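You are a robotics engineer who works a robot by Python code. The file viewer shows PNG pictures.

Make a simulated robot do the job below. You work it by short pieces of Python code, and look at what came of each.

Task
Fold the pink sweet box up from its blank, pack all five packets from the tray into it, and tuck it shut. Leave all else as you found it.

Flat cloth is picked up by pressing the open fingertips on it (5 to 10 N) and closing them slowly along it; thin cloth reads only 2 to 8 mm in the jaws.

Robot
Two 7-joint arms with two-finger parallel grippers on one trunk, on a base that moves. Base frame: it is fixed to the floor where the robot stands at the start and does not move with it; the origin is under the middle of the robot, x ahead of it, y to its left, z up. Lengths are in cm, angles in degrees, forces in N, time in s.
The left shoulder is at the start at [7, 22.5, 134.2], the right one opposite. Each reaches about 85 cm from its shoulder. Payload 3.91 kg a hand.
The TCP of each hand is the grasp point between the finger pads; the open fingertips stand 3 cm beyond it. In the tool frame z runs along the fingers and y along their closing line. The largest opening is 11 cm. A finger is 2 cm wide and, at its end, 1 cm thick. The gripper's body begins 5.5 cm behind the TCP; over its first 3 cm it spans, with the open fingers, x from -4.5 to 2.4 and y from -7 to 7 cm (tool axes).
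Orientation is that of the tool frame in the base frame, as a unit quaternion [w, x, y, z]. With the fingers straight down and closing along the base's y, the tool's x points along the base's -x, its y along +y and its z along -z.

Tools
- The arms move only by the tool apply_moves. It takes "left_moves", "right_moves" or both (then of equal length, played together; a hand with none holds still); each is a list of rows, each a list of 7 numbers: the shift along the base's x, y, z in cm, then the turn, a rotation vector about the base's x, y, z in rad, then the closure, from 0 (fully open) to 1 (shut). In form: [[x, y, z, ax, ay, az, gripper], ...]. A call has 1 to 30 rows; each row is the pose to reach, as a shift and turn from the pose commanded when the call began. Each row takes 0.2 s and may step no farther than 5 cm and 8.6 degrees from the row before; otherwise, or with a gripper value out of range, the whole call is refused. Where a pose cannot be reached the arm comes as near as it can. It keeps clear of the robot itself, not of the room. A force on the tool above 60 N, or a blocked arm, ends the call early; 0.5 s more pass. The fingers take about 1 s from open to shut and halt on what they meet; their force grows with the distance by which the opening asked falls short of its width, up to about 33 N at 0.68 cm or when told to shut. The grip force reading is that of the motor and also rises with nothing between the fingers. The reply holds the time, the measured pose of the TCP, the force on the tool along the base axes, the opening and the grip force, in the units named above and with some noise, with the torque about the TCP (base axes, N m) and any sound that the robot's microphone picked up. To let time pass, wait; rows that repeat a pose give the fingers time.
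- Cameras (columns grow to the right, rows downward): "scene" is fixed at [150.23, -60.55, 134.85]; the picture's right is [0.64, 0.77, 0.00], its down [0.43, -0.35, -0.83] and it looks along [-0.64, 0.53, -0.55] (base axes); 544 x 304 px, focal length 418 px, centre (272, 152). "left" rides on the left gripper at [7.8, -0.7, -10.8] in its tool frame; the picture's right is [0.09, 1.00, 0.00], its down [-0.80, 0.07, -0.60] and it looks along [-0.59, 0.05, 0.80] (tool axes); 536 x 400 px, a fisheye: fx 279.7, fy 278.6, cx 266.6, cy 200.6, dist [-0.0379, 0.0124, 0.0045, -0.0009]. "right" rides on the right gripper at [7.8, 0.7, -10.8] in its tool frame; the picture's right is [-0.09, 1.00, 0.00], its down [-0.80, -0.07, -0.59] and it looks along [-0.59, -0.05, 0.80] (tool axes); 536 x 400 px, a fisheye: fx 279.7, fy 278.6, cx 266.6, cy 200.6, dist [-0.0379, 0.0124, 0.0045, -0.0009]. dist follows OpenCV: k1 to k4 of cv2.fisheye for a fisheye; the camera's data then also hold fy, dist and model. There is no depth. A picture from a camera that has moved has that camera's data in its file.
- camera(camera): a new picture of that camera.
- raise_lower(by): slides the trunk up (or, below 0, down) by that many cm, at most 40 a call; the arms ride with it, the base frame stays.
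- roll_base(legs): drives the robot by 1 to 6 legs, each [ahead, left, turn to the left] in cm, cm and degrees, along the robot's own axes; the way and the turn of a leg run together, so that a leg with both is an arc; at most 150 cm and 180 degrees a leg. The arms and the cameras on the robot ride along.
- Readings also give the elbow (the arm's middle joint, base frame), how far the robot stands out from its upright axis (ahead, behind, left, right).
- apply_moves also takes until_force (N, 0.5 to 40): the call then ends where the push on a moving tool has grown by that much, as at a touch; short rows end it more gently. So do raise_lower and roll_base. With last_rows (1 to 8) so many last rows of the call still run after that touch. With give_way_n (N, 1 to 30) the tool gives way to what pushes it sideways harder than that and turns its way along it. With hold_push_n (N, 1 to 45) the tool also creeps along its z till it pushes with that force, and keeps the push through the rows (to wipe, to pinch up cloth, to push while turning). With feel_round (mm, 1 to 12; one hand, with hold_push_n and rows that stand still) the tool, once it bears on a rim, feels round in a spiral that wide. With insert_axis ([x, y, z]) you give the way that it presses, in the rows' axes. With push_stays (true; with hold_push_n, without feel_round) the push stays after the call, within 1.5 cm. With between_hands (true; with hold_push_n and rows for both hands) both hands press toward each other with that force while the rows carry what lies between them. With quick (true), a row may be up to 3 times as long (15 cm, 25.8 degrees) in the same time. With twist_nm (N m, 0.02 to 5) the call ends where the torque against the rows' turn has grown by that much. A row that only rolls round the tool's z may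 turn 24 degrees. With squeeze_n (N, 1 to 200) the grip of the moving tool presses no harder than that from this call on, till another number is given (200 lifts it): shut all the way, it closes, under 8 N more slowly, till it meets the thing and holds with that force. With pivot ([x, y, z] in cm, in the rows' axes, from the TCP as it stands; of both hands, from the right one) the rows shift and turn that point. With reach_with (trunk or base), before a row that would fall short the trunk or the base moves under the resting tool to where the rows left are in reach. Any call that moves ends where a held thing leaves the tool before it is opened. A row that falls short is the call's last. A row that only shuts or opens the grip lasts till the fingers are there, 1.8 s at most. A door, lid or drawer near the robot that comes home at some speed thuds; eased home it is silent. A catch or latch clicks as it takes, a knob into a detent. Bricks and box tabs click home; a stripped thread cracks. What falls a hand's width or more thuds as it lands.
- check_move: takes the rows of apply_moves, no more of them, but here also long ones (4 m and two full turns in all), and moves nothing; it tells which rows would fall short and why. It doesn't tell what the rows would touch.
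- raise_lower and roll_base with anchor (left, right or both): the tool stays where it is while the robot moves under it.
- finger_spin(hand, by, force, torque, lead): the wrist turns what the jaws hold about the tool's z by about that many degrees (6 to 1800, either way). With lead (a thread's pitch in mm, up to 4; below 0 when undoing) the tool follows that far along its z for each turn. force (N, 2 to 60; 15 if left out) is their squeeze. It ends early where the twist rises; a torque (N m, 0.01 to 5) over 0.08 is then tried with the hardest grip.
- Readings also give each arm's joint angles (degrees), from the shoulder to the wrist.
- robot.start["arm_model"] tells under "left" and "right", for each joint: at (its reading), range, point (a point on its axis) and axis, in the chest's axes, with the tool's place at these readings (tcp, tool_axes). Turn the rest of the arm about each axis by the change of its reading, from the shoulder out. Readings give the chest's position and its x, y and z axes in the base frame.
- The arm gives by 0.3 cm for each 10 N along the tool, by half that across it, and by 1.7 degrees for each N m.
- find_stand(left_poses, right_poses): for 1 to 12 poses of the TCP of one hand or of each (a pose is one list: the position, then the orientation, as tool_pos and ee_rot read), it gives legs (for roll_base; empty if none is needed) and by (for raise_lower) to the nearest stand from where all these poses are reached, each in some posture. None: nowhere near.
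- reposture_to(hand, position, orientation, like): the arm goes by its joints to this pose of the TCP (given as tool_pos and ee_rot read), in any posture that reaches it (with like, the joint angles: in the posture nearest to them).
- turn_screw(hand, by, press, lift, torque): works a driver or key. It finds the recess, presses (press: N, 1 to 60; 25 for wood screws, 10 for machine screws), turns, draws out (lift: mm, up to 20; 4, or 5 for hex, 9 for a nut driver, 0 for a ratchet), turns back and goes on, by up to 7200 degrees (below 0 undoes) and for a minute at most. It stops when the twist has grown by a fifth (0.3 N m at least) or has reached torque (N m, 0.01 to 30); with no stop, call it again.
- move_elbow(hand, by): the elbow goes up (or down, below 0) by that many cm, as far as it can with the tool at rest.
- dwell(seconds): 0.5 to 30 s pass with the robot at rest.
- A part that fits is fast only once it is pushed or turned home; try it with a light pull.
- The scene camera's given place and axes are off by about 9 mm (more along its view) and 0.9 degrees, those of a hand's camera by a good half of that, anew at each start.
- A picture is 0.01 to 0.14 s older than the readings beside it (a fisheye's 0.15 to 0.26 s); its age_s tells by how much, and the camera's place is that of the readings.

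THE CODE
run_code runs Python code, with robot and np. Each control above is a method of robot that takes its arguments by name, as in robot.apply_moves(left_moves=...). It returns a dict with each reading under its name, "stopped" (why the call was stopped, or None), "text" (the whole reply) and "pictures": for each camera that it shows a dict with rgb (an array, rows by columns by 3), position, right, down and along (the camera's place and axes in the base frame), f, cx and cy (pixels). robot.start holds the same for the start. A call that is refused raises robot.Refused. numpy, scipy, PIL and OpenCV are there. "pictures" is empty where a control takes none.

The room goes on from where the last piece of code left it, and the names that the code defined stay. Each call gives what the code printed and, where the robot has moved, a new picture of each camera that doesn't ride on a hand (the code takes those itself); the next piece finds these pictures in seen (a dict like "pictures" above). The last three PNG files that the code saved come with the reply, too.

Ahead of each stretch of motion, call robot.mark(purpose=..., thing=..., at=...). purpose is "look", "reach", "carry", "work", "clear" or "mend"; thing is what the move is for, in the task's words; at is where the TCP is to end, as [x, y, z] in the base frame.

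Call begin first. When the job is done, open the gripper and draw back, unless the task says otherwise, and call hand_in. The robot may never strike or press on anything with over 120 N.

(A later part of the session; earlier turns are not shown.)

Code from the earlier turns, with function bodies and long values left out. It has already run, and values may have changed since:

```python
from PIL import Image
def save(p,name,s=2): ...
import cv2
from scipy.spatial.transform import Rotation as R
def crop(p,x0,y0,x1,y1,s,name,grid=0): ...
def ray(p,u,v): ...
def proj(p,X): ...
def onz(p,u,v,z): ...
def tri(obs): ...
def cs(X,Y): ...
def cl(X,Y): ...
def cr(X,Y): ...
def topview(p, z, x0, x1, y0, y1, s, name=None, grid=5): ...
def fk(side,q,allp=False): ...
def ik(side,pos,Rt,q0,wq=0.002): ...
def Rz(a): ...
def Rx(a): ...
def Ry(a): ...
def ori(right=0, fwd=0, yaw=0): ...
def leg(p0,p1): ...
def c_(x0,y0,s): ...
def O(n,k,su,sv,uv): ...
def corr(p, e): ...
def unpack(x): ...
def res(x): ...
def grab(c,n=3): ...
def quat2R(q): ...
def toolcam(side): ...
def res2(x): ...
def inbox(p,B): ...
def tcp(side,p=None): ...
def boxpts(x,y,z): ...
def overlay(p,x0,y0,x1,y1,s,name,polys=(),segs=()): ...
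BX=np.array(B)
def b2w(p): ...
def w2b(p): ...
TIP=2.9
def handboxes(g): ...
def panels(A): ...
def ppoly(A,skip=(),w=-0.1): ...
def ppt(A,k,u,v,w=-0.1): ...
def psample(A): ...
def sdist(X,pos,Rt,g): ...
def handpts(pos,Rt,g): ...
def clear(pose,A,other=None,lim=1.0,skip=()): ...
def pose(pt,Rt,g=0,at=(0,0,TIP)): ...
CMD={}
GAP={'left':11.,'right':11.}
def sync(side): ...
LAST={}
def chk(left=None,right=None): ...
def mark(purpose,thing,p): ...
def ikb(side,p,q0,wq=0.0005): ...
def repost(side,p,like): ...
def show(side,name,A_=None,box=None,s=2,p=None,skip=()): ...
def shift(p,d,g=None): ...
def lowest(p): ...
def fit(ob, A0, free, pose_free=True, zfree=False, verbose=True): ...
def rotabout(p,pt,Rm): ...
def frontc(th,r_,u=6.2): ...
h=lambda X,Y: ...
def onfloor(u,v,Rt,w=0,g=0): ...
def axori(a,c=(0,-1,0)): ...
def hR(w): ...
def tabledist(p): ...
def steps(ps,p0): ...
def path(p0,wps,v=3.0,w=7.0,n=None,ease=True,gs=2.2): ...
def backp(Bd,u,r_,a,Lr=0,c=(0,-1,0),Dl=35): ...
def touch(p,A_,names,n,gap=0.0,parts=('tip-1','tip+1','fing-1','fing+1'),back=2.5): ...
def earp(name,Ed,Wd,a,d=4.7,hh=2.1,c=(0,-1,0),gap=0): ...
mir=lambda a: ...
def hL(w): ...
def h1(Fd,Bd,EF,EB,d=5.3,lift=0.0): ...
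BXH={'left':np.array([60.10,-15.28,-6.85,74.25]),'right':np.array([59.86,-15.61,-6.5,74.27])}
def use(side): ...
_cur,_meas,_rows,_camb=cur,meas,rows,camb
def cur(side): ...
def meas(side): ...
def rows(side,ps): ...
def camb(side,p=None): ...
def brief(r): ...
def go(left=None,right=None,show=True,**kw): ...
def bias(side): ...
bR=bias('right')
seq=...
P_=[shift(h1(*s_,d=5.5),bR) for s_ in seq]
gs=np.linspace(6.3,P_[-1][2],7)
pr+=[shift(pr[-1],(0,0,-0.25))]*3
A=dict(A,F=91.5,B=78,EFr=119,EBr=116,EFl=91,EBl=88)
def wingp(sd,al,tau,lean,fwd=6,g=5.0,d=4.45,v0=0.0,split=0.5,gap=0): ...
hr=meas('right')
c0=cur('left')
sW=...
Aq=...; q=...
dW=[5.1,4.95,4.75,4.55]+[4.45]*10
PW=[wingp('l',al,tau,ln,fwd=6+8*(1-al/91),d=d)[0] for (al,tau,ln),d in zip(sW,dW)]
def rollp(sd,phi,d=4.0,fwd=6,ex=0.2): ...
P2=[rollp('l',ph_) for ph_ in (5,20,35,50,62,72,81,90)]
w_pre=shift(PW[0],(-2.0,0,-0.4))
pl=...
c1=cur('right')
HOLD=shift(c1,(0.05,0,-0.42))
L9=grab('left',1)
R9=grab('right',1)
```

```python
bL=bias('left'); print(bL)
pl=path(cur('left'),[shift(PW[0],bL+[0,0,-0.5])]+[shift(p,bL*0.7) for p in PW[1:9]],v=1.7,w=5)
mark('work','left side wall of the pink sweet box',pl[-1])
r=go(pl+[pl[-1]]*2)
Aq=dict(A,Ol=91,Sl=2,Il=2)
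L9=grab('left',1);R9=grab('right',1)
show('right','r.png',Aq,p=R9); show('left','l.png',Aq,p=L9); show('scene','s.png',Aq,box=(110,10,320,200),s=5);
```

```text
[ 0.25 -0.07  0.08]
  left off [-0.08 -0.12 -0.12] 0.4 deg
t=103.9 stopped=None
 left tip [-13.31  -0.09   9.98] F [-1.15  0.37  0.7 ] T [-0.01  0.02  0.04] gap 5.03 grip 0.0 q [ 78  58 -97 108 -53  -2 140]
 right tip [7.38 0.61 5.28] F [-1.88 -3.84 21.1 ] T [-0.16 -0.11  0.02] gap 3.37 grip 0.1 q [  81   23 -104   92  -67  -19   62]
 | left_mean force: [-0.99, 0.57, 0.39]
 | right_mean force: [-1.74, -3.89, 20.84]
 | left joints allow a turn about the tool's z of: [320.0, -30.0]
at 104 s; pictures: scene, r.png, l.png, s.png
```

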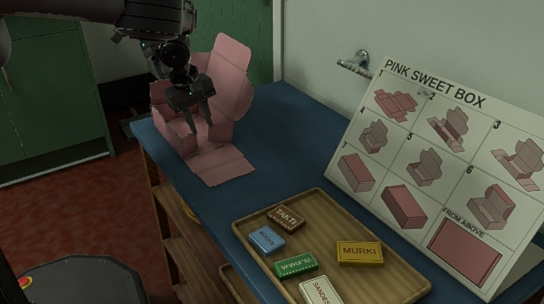

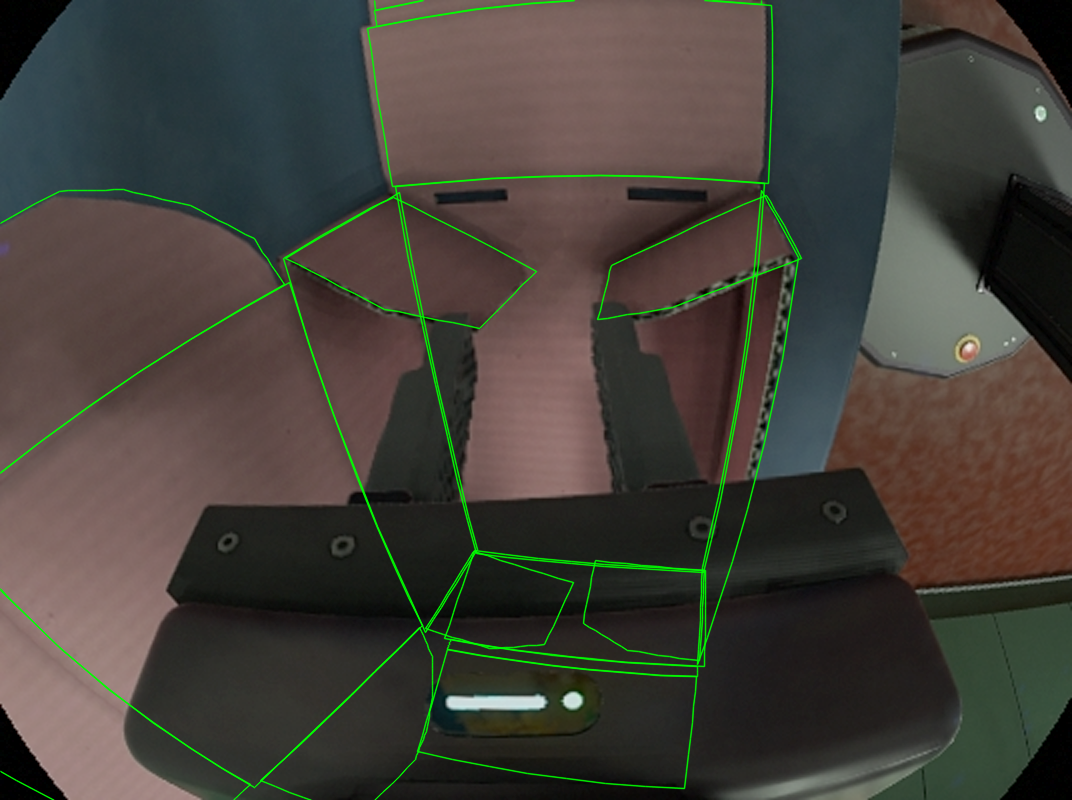

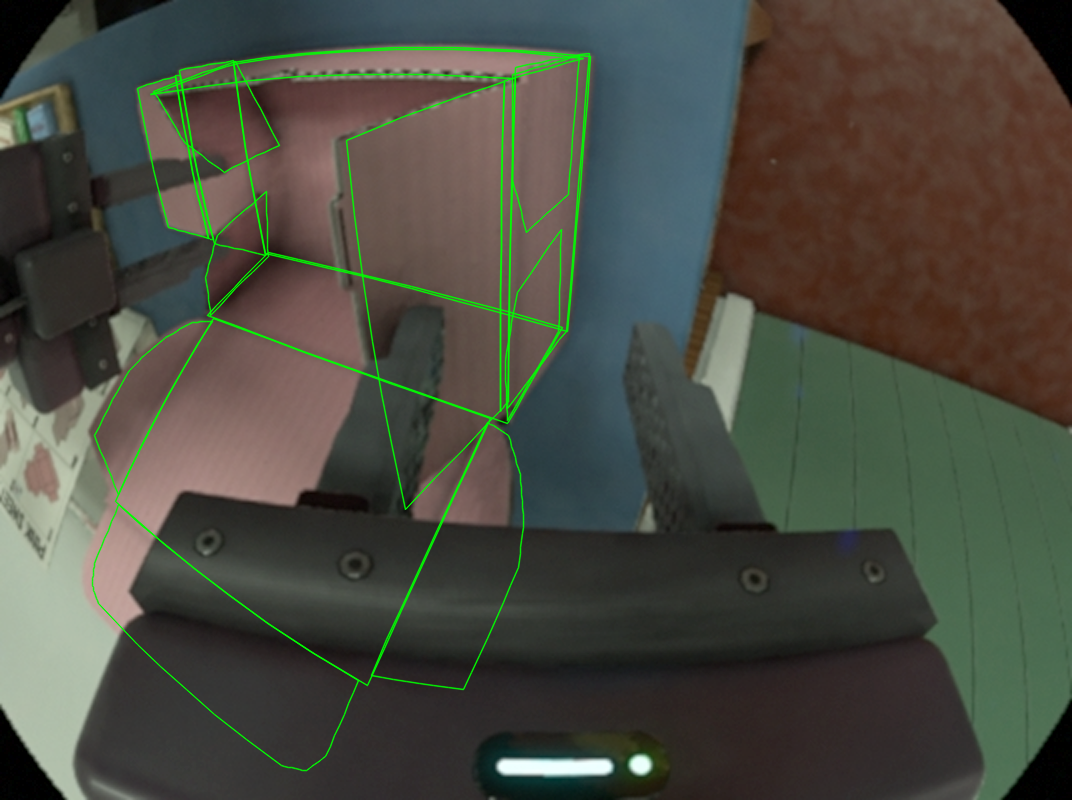

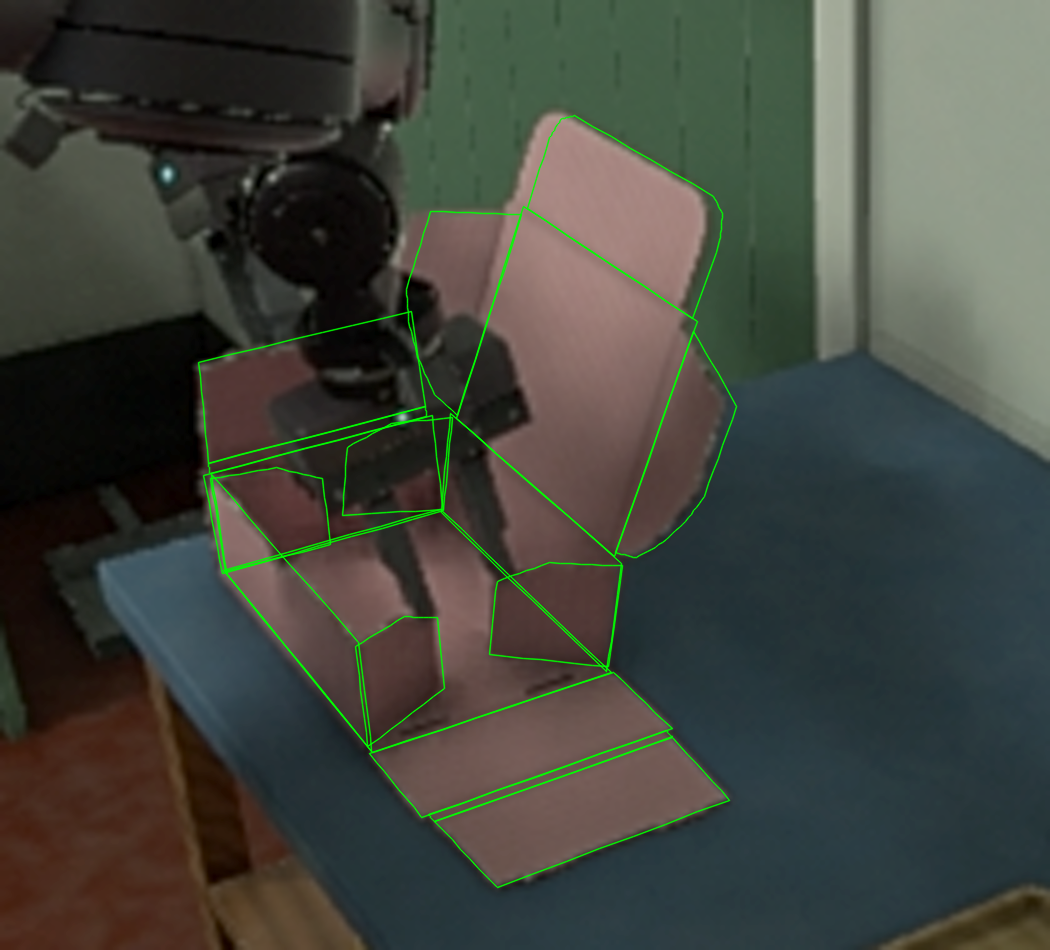

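```python
pl=path(cur('left'),[shift(p,(0.1,0.1,0.1)) for p in PW[9:]],v=1.0,w=4)
c1=cur('right'); H0=h1(91.5,80,120,120,d=5.5); dlt=c1[0]-H0[0]
HS=[shift(h1(91.5,b_,120,120,d=5.5),dlt) for b_ in (84,88,92)]
print([round(p[2],2) for p in HS],len(pl),dlt)
g0=c1[2]; gs=[3.03,2.66,2.3]
pr=[c1]*(len(pl)-1)+[shift(c1,(0,0,0),gs[0]),shift(HS[0],(0,0,0),gs[0]),shift(HS[0],(0,0,0),gs[1]),shift(HS[1],(0,0,0),gs[1]),shift(HS[1],(0,0,0),gs[2]),shift(HS[2],(0,0,0),gs[2])]; pr+=[pr[-1]]*2
Aq=dict(A,Ol=91,Sl=41,Il=41,B=91,EBr=120)
print(clear(pl[-1],Aq,pr[-1]),clear(shift(pr[-1],(-0.6,0,0.9)),Aq))
chk(pl,pr)
mark('work','inner left wall of the pink sweet box',pl[-1])
r=go(pl,pr)
L9=grab('left',1);R9=grab('right',1)
show('right','r.png',Aq,p=R9); show('left','l.png',Aq,p=L9); show('scene','s.png',Aq,box=(110,10,320,200),s=5);
```

```text
[np.float64(2.99), np.float64(2.59), np.float64(2.24)] 8 [ 0.41  0.22 -0.79]
['Sl/tip+1 1.0', 'Il/tip-1 0.1'] ['EFr/tip+1 0.0', 'EBr/tip-1 -0.2']
every row is in reach
  left off [-0.12 -0.   -0.14] 0.3 deg
  right off [-0.77  0.01  0.93] 0.6 deg
t=107.8 stopped=None
 left tip [-8.82 -0.02  7.36] F [-1.6 -0.9  0.2] T [-0.01 -0.   -0.02] gap 5.03 grip 0.1 q [  82   31 -102   98  -71  -14  160]
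 right tip [7.18 0.37 4.69] F [-1.99 -0.23 18.4 ] T [ 0.2  -0.06 -0.01] gap 2.22 grip 0.1 q [  80   19 -103   82  -73   -7   58]
 | left_mean force: [-0.51, 0.39, 1.35]
 | right_mean force: [-4.34, -0.45, 18.38]
 | left joints allow a turn about the tool's z of: [350.0, -10.0]
 | right joints allow a turn about the tool's z of: [120.0, -250.0]
at 108 s; pictures: scene, r.png, l.png, s.png
```

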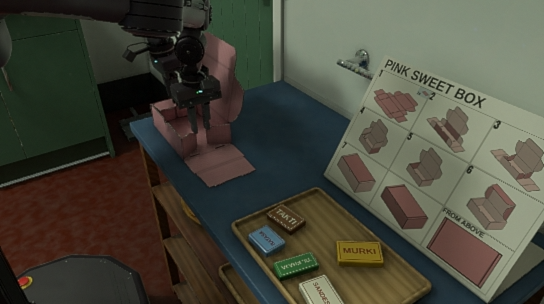

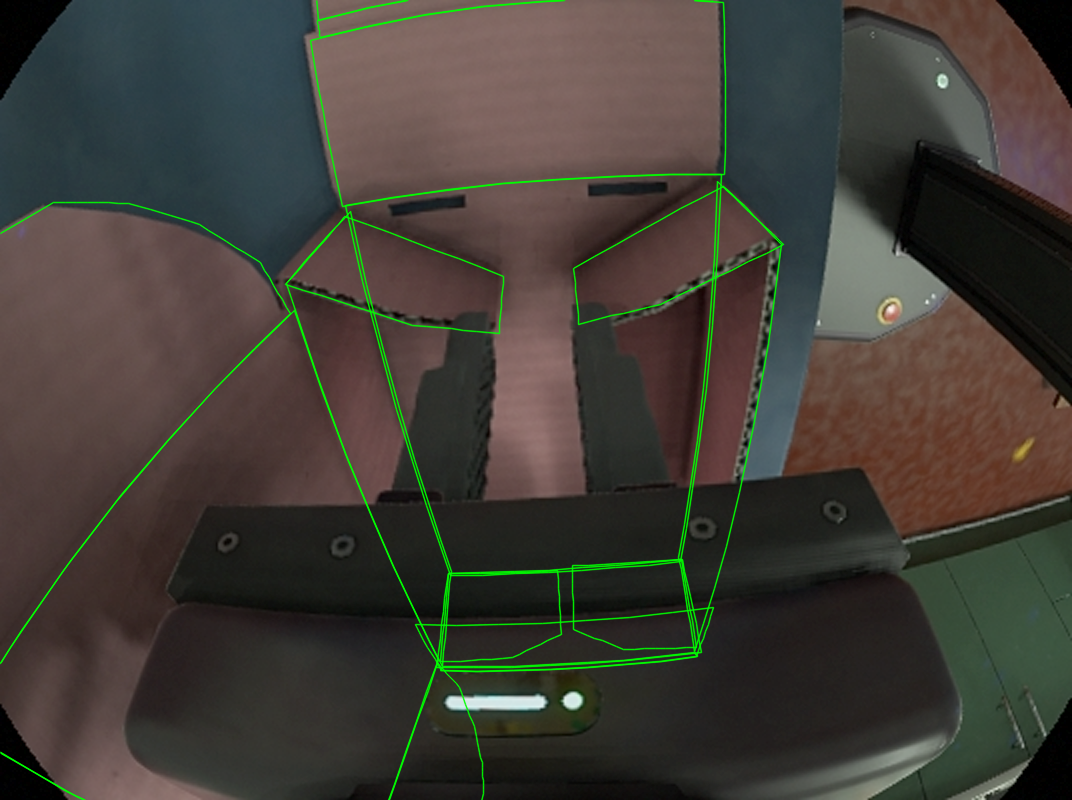

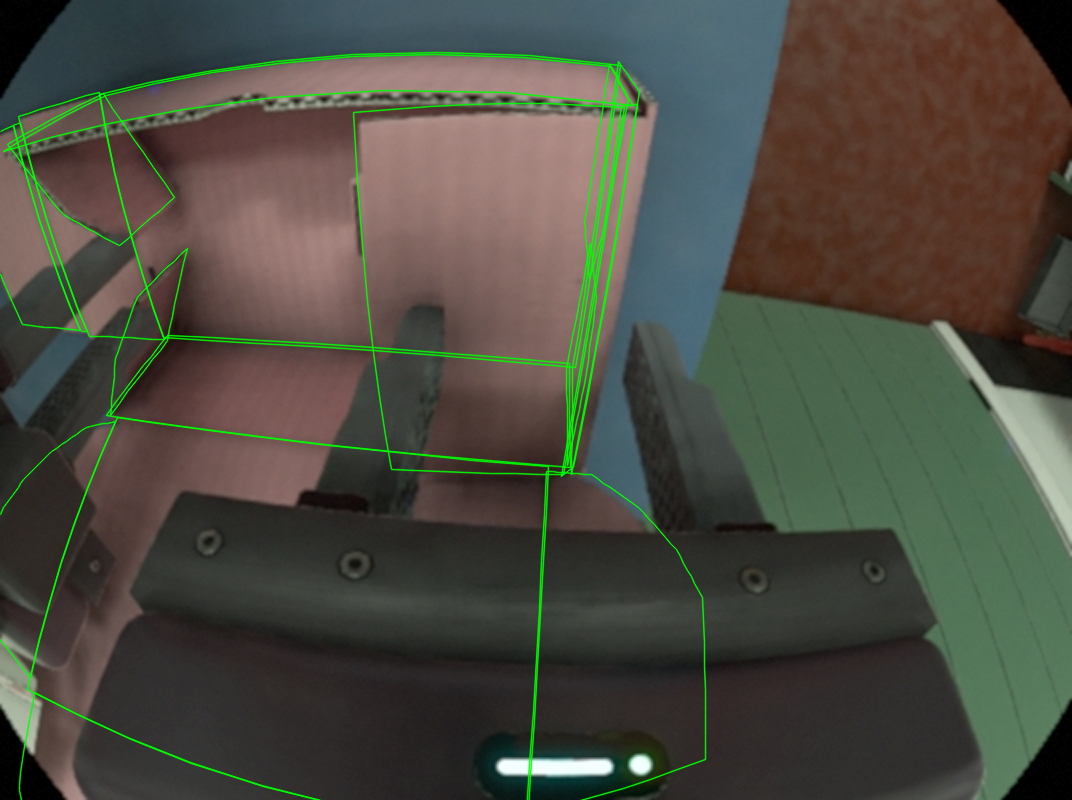

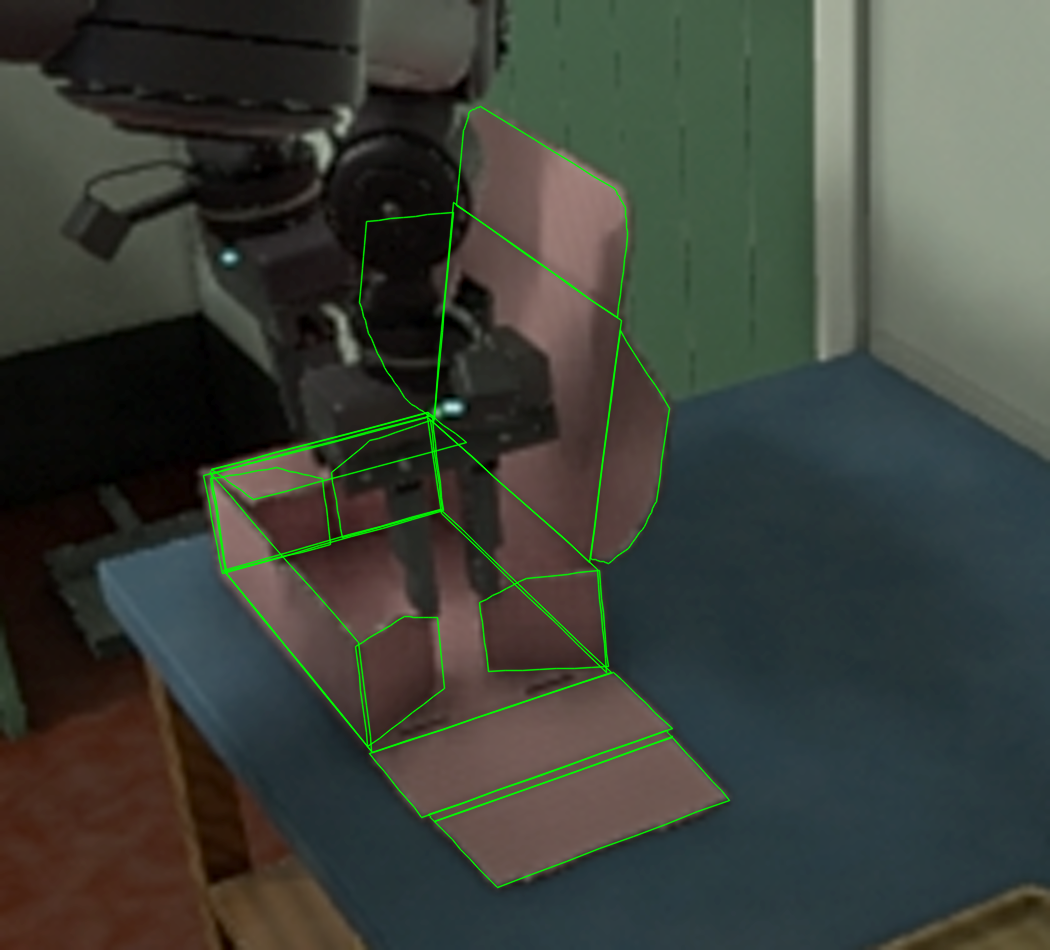

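```python
A=dict(A,B=90,EBr=119,Ol=90)
bL=bias('left'); print(bL)
ks=[(0,0.45),(12,0.4),(24,0.35),(35,0.3),(45,0.25),(54,0.2),(62,0.15),(69,0.12),(75,0.1),(81,0.08),(87,0.05)]
P2=[shift(rollp('l',ph_,ex=ex),bL) for ph_,ex in ks]
print([round(p[2],2) for p in P2])
gs=[5.03,5.03,4.72,4.35,3.9,3.4,2.9,2.4,2.0,1.55,1.15]
pl=[]
for i,p in enumerate(P2):
    prev=P2[i-1] if i else cur('left')
    if i>=3: pl.append(((prev[0]+p[0])/2,p[1],gs[i]))
    pl.append((p[0],p[1],gs[i]))
pl+=[pl[-1]]*2
chk(pl)
mark('work','inner left wall of the pink sweet box',pl[-1])
r=go(pl)
Aq=dict(A,Ol=90,Sl=88,Il=88)
L9=grab('left',1)
show('left','l.png',Aq,p=L9); crop(L9,150,30,400,270,4,'l2.png'); crop(grab('scene',3),130,70,280,190,7,'s.png')
```

```text
[0.12 0.   0.14]
[np.float64(5.2), np.float64(5.09), np.float64(4.8), np.float64(4.39), np.float64(3.91), np.float64(3.39), np.float64(2.88), np.float64(2.41), np.float64(1.99), np.float64(1.56), np.float64(1.12)]
every row is in reach
t=112.4 stopped=stopped in row 21 (left hand): the held thing left the tool; the commanded pose is now the measured one
 left tip [-10.34  -0.11   2.4 ] F [ 1.03 -0.18  1.  ] T [-0.   -0.07  0.02] gap 1.24 grip 0.9 q [  79   30 -106   94  -66  -18  158]
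 right tip [7.36 0.3  5.  ] F [-0.3  -0.94  4.4 ] T [0.   0.   0.03] gap 2.23 grip 0.1 q [  81   19 -103   82  -74   -6   58]
 | left_mean force: [-2.64, 0.54, 3.18]
 | right_mean force: [-1.52, -1.61, 19.57]
 | left joints allow a turn about the tool's z of: [350.0, -20.0]
 | stopped in row 21 (left hand): the held thing left the tool; the commanded pose is now the measured one
at 112 s; pictures: scene, l.png, l2.png, s.png
```

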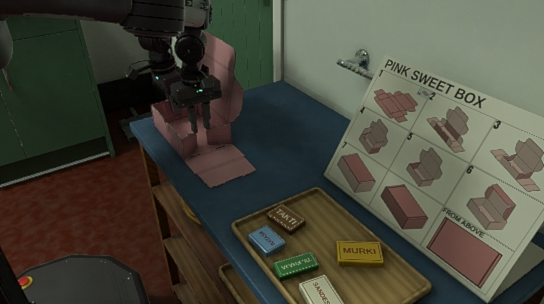

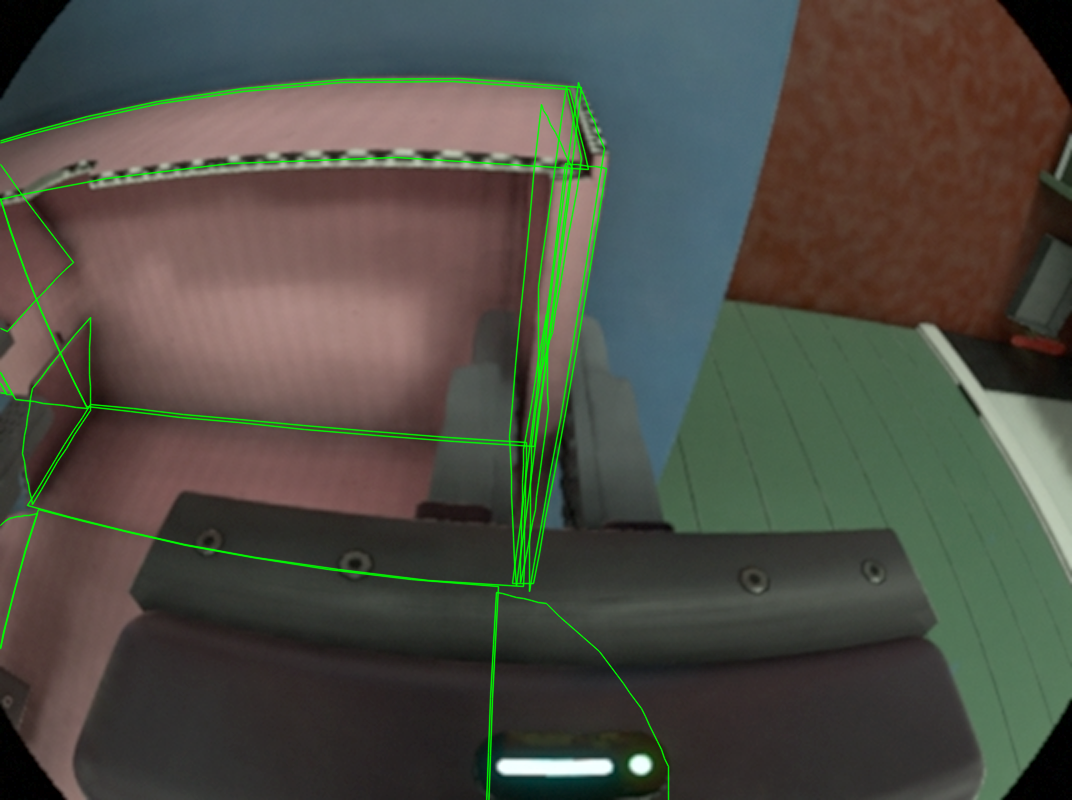

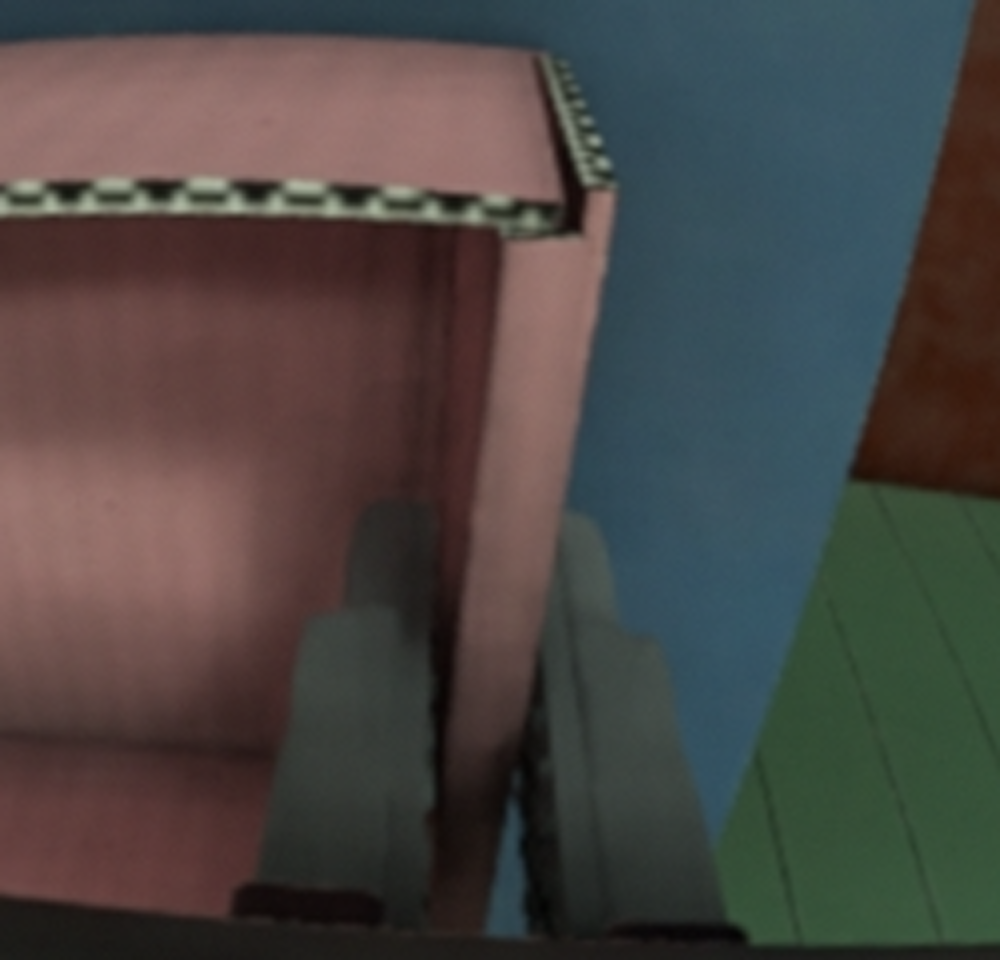

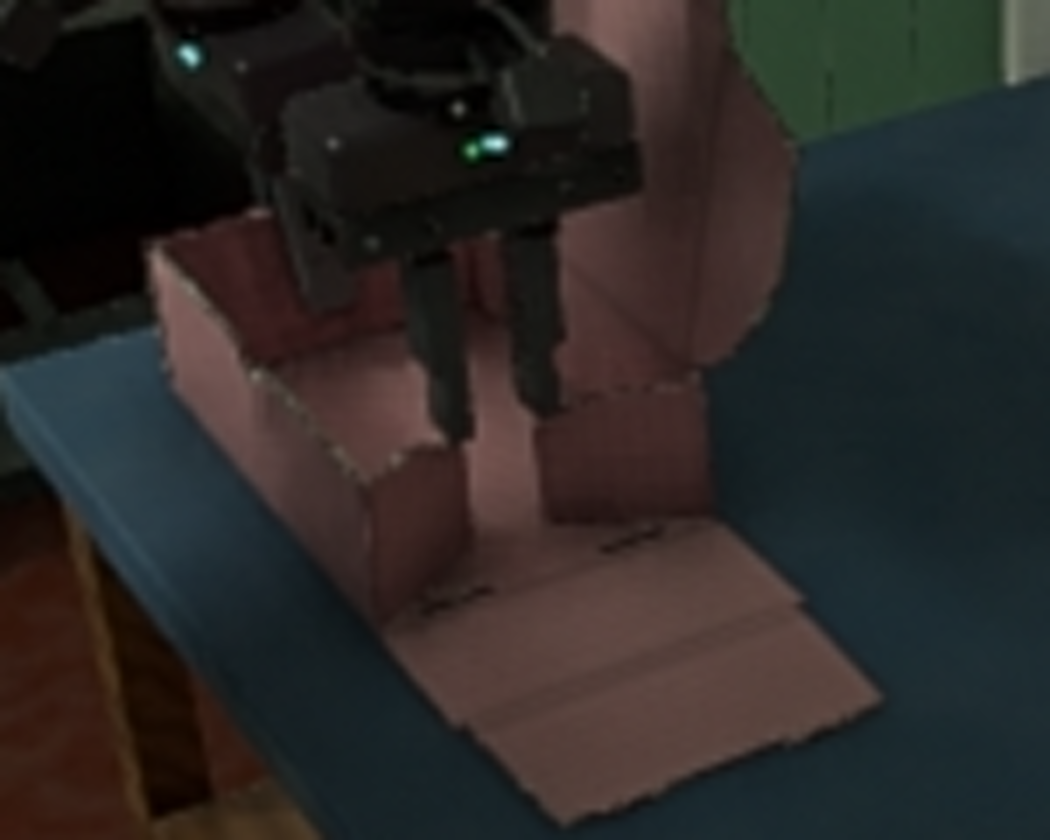

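```python
sync('right'); sync('left')
c0=cur('left'); c1=cur('right')
pl=[shift(c0,(-0.06,0,0),0)]*5+[shift(c0,(-0.06,0,-0.2),0),shift(c0,(-0.06,0,-0.4),0)]; pl+=[pl[-1]]*2
pr=[shift(c1,(0,0,-0.3)),shift(c1,(0,0,-0.5))]
mark('work','tabs of the left side wall into their slots',pl[-1])
r=go(pl,pr,squeeze_n=14)
print(r['text'])
L9=grab('left',2)
crop(L9,150,30,400,270,4,'l2.png'); crop(grab('scene',3),130,70,280,190,7,'s.png')
```

```text
left off [-0.07  0.04  0.54] 0.1 deg
  right off [-0.05  0.04  0.31] 0.2 deg
t=114.2 stopped=None
 left tip [-10.47  -0.09   2.35] F [0.73 0.59 7.6 ] T [-0.05  0.01  0.01] gap 0.88 grip 19.8 q [  78   30 -106   94  -66  -18  157]
 right tip [7.36 0.26 4.73] F [ 1.4  -2.56 13.6 ] T [ 0.07 -0.16  0.01] gap 2.27 grip 0.0 q [  80   18 -103   81  -73   -7   58]
 | left_mean force: [0.39, -0.04, 8.13]
 | right_mean force: [0.06, -2.5, 13.64]
 | left joints allow a turn about the tool's z of: [350.0, -20.0]
 | right joints allow a turn about the tool's z of: [120.0, -250.0]
clock: 114.2
left_tool_pos: [49.65, -14.45, 79.48]
left_ee_rot: [0.043, -0.664, 0.745, 0.038]
left_contact_force: [0.8, 0.5, 7.6]
left_mean force: [0.39, -0.04, 8.13]
left_wrist_torque: [-0.05, 0.02, 0.01]
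left_finger_gap: 0.88
left_grasp_force: 19.8
left_joint angles: [78.4, 30.3, -106.0, 94.0, -66.2, -17.6, 157.2]
left_elbow: [22.79, -22.53, 116.32]
right_tool_pos: [67.19, -16.17, 81.9]
right_ee_rot: [0.002, 0.998, -0.058, 0.002]
right_contact_force: [1.1, -2.7, 13.6]
right_mean force: [0.06, -2.5, 13.64]
right_wrist_torque: [0.05, -0.17, 0.01]
right_finger_gap: 2.27
right_grasp_force: 0.0
right_joint angles: [80.4, 18.3, -102.7, 81.2, -73.4, -6.7, 58.1]
right_elbow: [88.37, -33.31, 116.96]
left joints allow a turn about the tool's z of: [350.0, -20.0]
right joints allow a turn about the tool's z of: [120.0, -250.0]
trunk travel left (down, up): [-71.7, 22.3]
robot x, y, heading: [52.19, -62.47, 78.5]
stands out: [54.8, 26.5, 43.3, 37.3]
chest position: [51.83, -61.85, 122.23]
chest axes: [[0.1987, 0.9801, -0.0022], [-0.9801, 0.1987, -0.0001], [0.0004, 0.0022, 1.0]]
at 114 s; pictures: scene, l2.png, s.png
```

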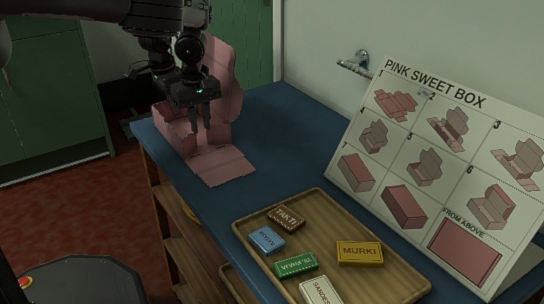

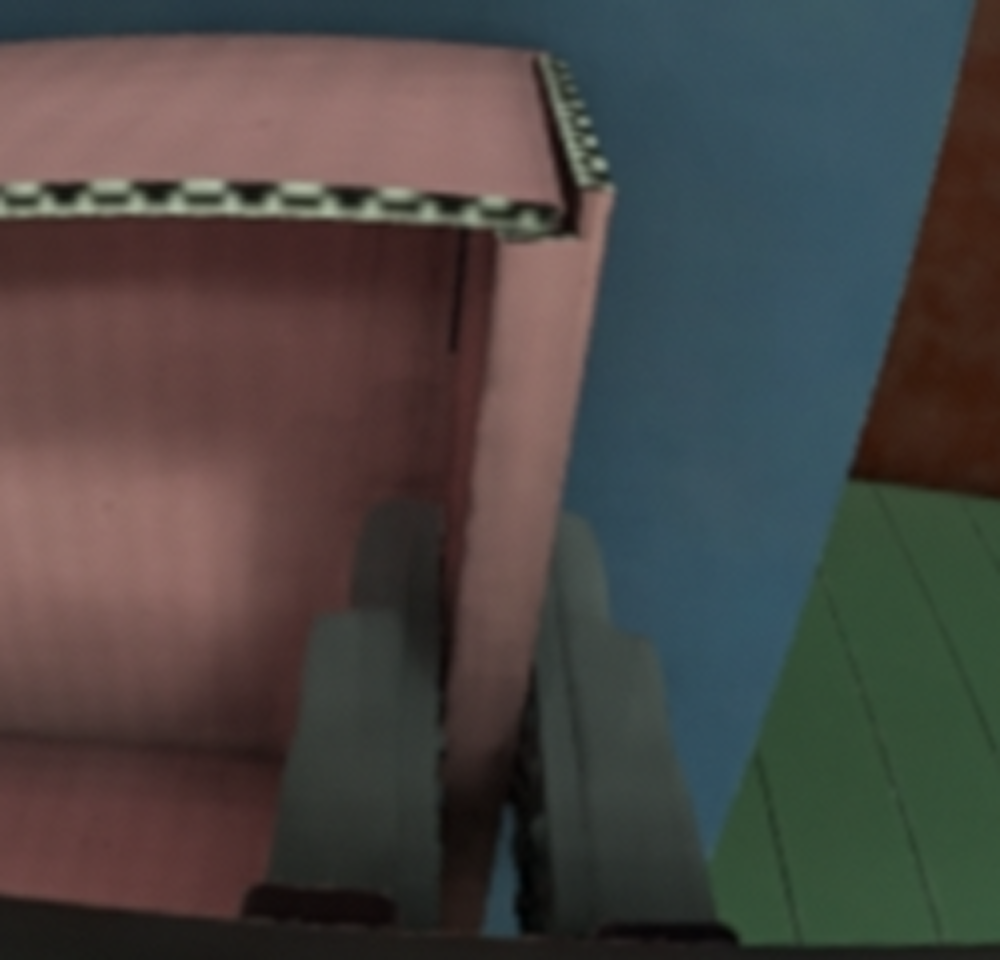

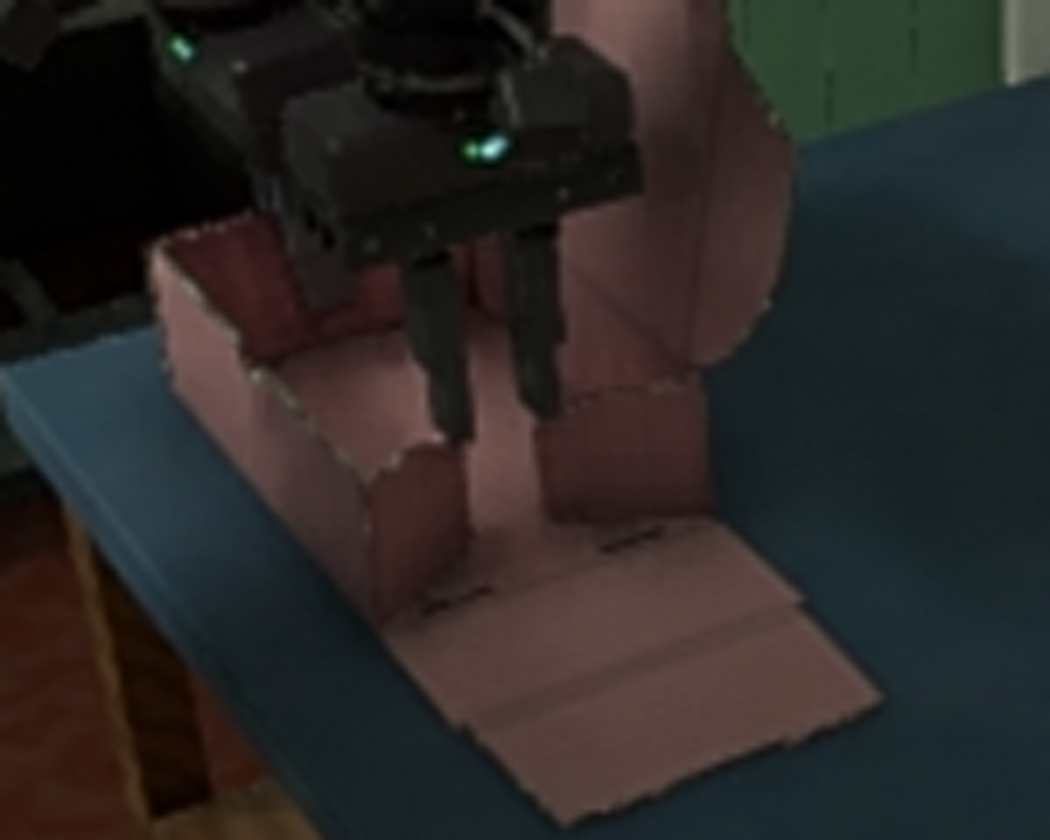

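```python
c0=cur('left')
pl=[c0,c0]+[shift(c0,(0,0,-d)) for d in (0.25,0.5,0.75,1.0,1.2)]; pl+=[pl[-1]]*2
mark('work','tabs of the left side wall into their slots',pl[-1])
r=go(pl,None,squeeze_n=9)
L9=grab('left',2)
crop(L9,150,30,400,270,4,'l2.png'); crop(grab('scene',3),130,70,280,190,7,'s.png')
```

```text
left off [-0.1   0.12  0.66] 0.2 deg
t=116.2 stopped=None
 left tip [-10.42   0.02   1.22] F [-0.98 -0.22 12.3 ] T [-0.01 -0.03 -0.02] gap 0.91 grip 9.6 q [  77   30 -106   92  -65  -18  156]
 right tip [7.31 0.42 4.86] F [-0.76 -1.29 14.4 ] T [ 0.09 -0.15  0.02] gap 2.28 grip 0.1 q [  80   18 -103   81  -73   -7   58]
 | left_mean force: [-2.17, -1.45, 18.41]
 | right_mean force: [0.32, -1.83, 14.14]
 | left joints allow a turn about the tool's z of: [350.0, -20.0]
at 116 s; pictures: scene, l2.png, s.png
```

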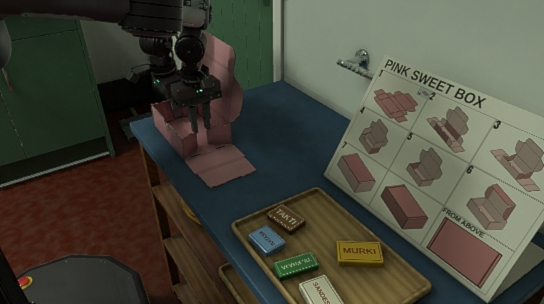

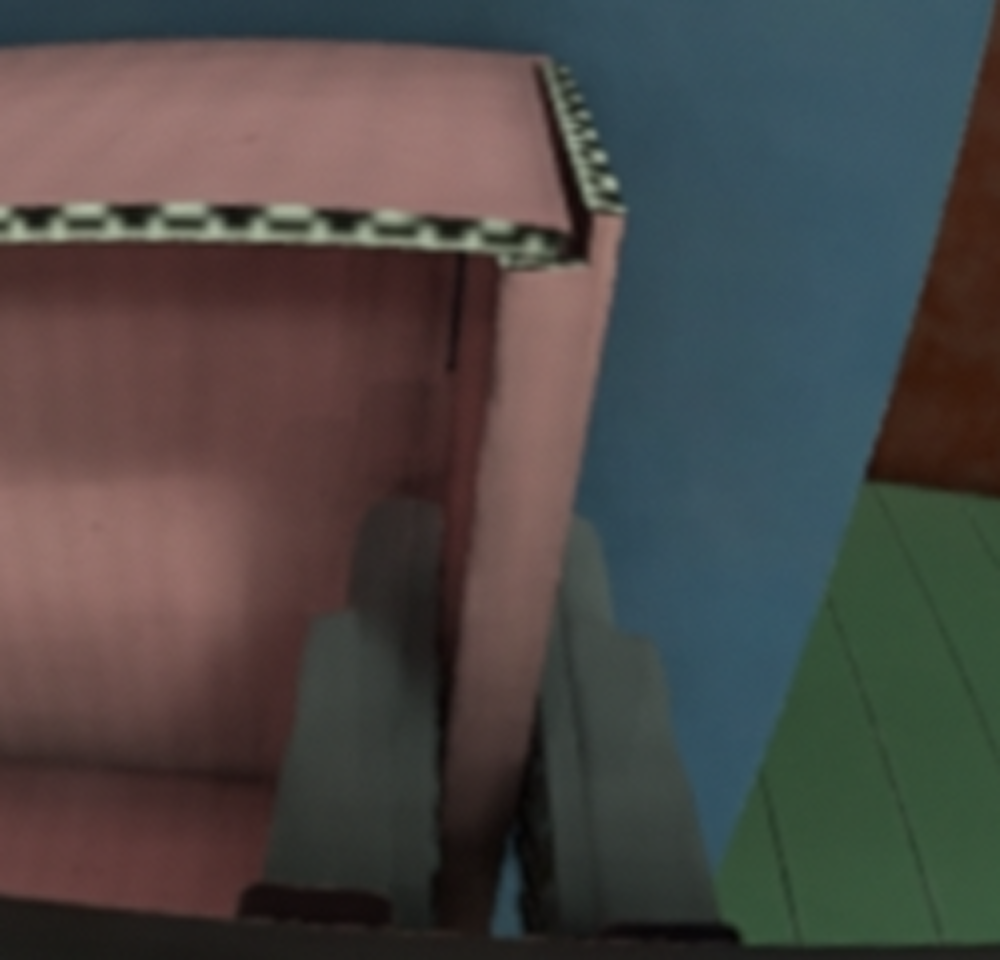

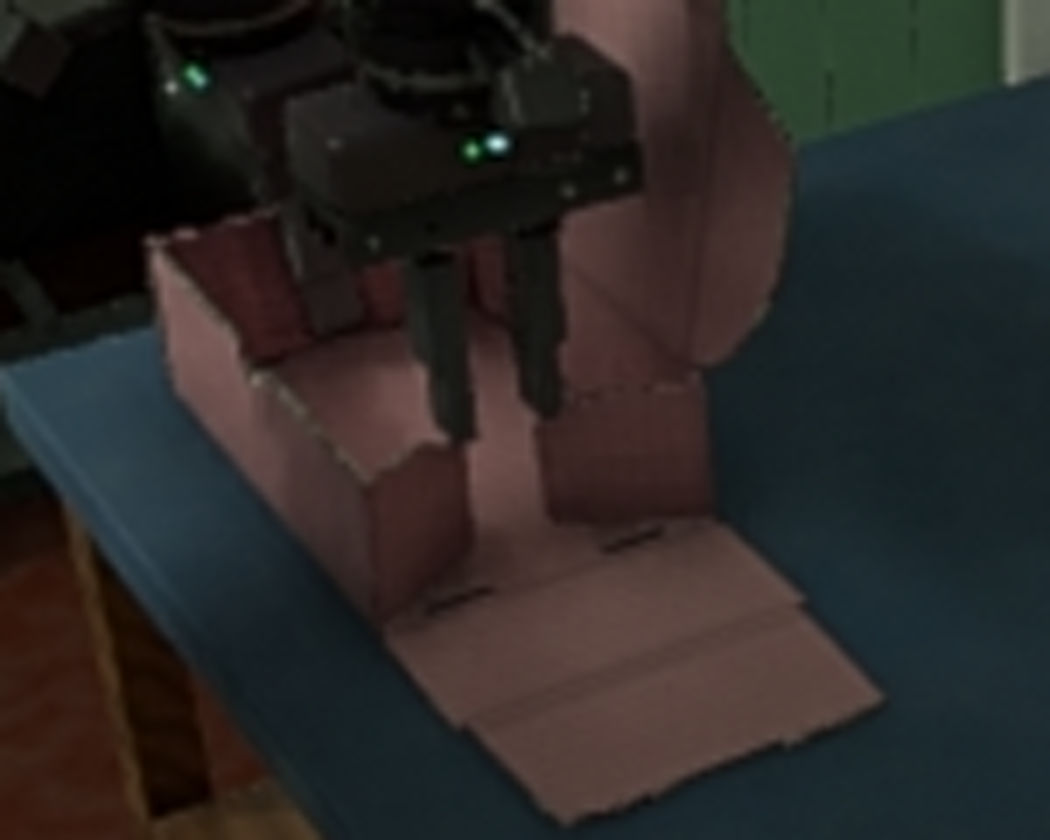

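```python
import inspect
pl=grab('left',4); pr=grab('right',4); ps=grab('scene',4)
crop(pl,0,0,536,400,2,'l.png'); crop(pr,0,0,536,400,2,'r.png'); crop(ps,0,0,544,304,2,'s.png')
print(meas('left'),meas('right'))
print(LAST['r']['text'])
```

```text
(array([-10.44,  -0.27,   4.23]), array([[ 0.  , -1.  , -0.  ],
       [-0.99, -0.  ,  0.11],
       [-0.11,  0.  , -0.99]]), 0) (array([7.33, 0.36, 7.85]), array([[ 1.  ,  0.  ,  0.01],
       [ 0.  , -1.  , -0.  ],
       [ 0.01,  0.  , -1.  ]]), 2.3)
clock: 116.2
left_tool_pos: [49.73, -14.35, 78.35]
left_ee_rot: [0.042, -0.664, 0.745, 0.039]
left_contact_force: [-1.0, -0.1, 12.3]
left_mean force: [-2.17, -1.45, 18.41]
left_wrist_torque: [-0.01, -0.03, -0.02]
left_finger_gap: 0.91
left_grasp_force: 9.6
left_joint angles: [77.3, 29.6, -106.3, 92.3, -65.2, -18.1, 156.2]
left_elbow: [23.27, -22.58, 115.49]
right_tool_pos: [67.16, -16.01, 82.03]
right_ee_rot: [0.001, 0.998, -0.058, 0.002]
right_contact_force: [-0.9, -1.2, 14.4]
right_mean force: [0.32, -1.83, 14.14]
right_wrist_torque: [0.07, -0.16, 0.02]
right_finger_gap: 2.28
right_grasp_force: 0.1
right_joint angles: [80.5, 18.2, -102.7, 81.0, -73.4, -6.6, 58.0]
right_elbow: [88.37, -33.31, 116.96]
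left joints allow a turn about the tool's z of: [350.0, -20.0]
trunk travel left (down, up): [-71.7, 22.3]
robot x, y, heading: [52.19, -62.47, 78.5]
stands out: [54.8, 26.5, 43.1, 37.2]
chest position: [51.79, -61.87, 122.19]
chest axes: [[0.1991, 0.98, -0.002], [-0.98, 0.1991, -0.0003], [0.0, 0.002, 1.0]]
at 116 s; pictures: l.png, r.png, s.png
```

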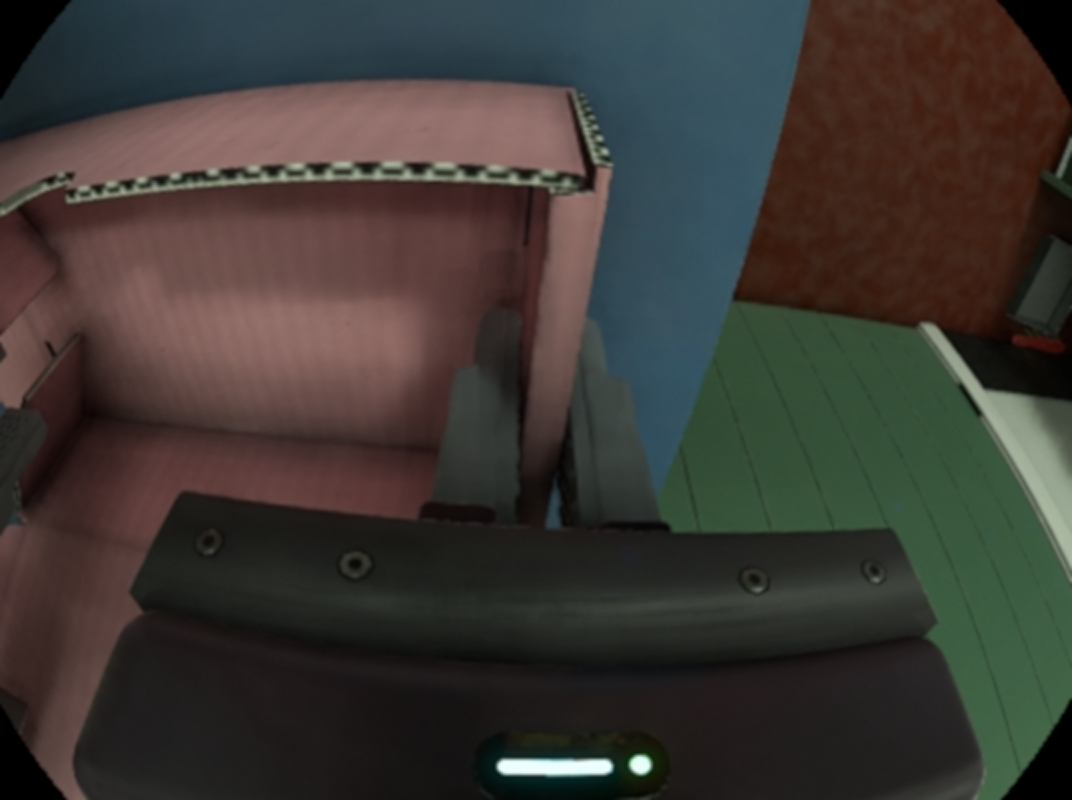

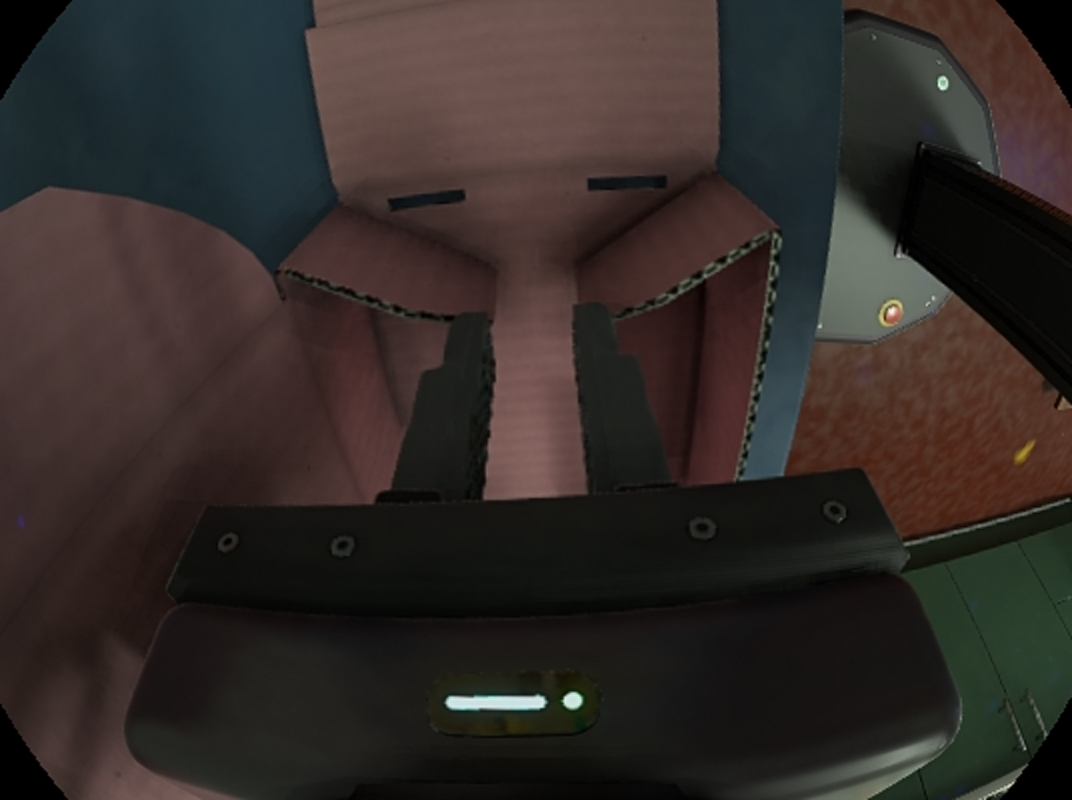

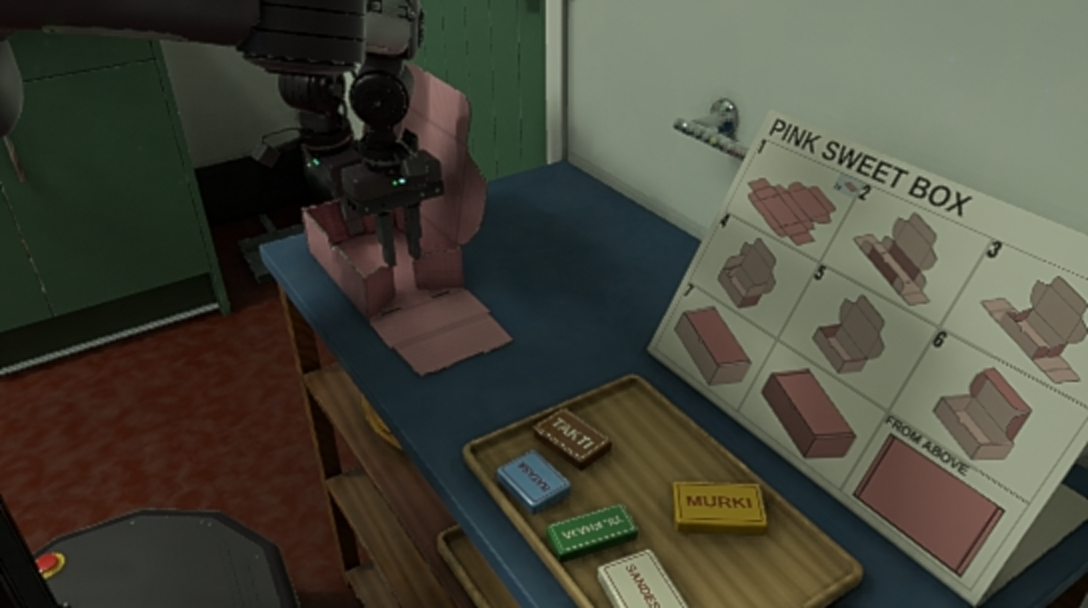

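```python
pl=grab('left',8)
def cropg(p,x0,y0,x1,y1,s,name,gain=1.0,gam=1.0):
    im=p['rgb'][y0:y1,x0:x1].astype(float)/255*gain
    im=np.clip(im,0,1)**gam*255
    im=cv2.resize(im.astype(np.uint8),None,fx=s,fy=s,interpolation=cv2.INTER_CUBIC)
    Image.fromarray(im).save(name)
cropg(pl,235,70,315,180,9,'l.png',2.0,0.8)
use('left'); pb=camb('left',pl)
print(pb['position'])
for u,v,w in [(-10.15,-2.1,0),(-10.15,-4.9,0),(-9.9,-4.9,0),(-10.4,-4.9,0),(-9.9,-2.1,0),(-10.8,-6.68,0),(-10.15,-6.4,6.2),(-10.8,-6.4,6.2),(-10.15,-6.4,0)]:
    q=proj(pb,b2w(np.array([u,v,w]))) if abs(pb['position'][2])>60 else proj(pb,np.array([u,v,w]))
    print((u,v,w),q,(np.array(q)-[235,70]+0.5)*9)
```

```text
[-9.6  -9.06 13.6 ]
(-10.15, -2.1, 0) [265.9  123.65] [282.58 487.33]
(-10.15, -4.9, 0) [270.96  75.55] [328.16  54.44]
(-9.9, -4.9, 0) [265.93  75.12] [282.91  50.57]
(-10.4, -4.9, 0) [275.98  76.01] [373.32  58.57]
(-9.9, -2.1, 0) [261.29 123.29] [241.15 484.08]
(-10.8, -6.68, 0) [288.23  43.62] [ 483.54 -232.94]
(-10.15, -6.4, 6.2) [278.64  89.54] [397.26 180.33]
(-10.8, -6.4, 6.2) [301.81  92.03] [605.82 202.77]
(-10.15, -6.4, 0) [274.    47.55] [ 355.53 -197.59]
at 116 s; pictures: l.png
```

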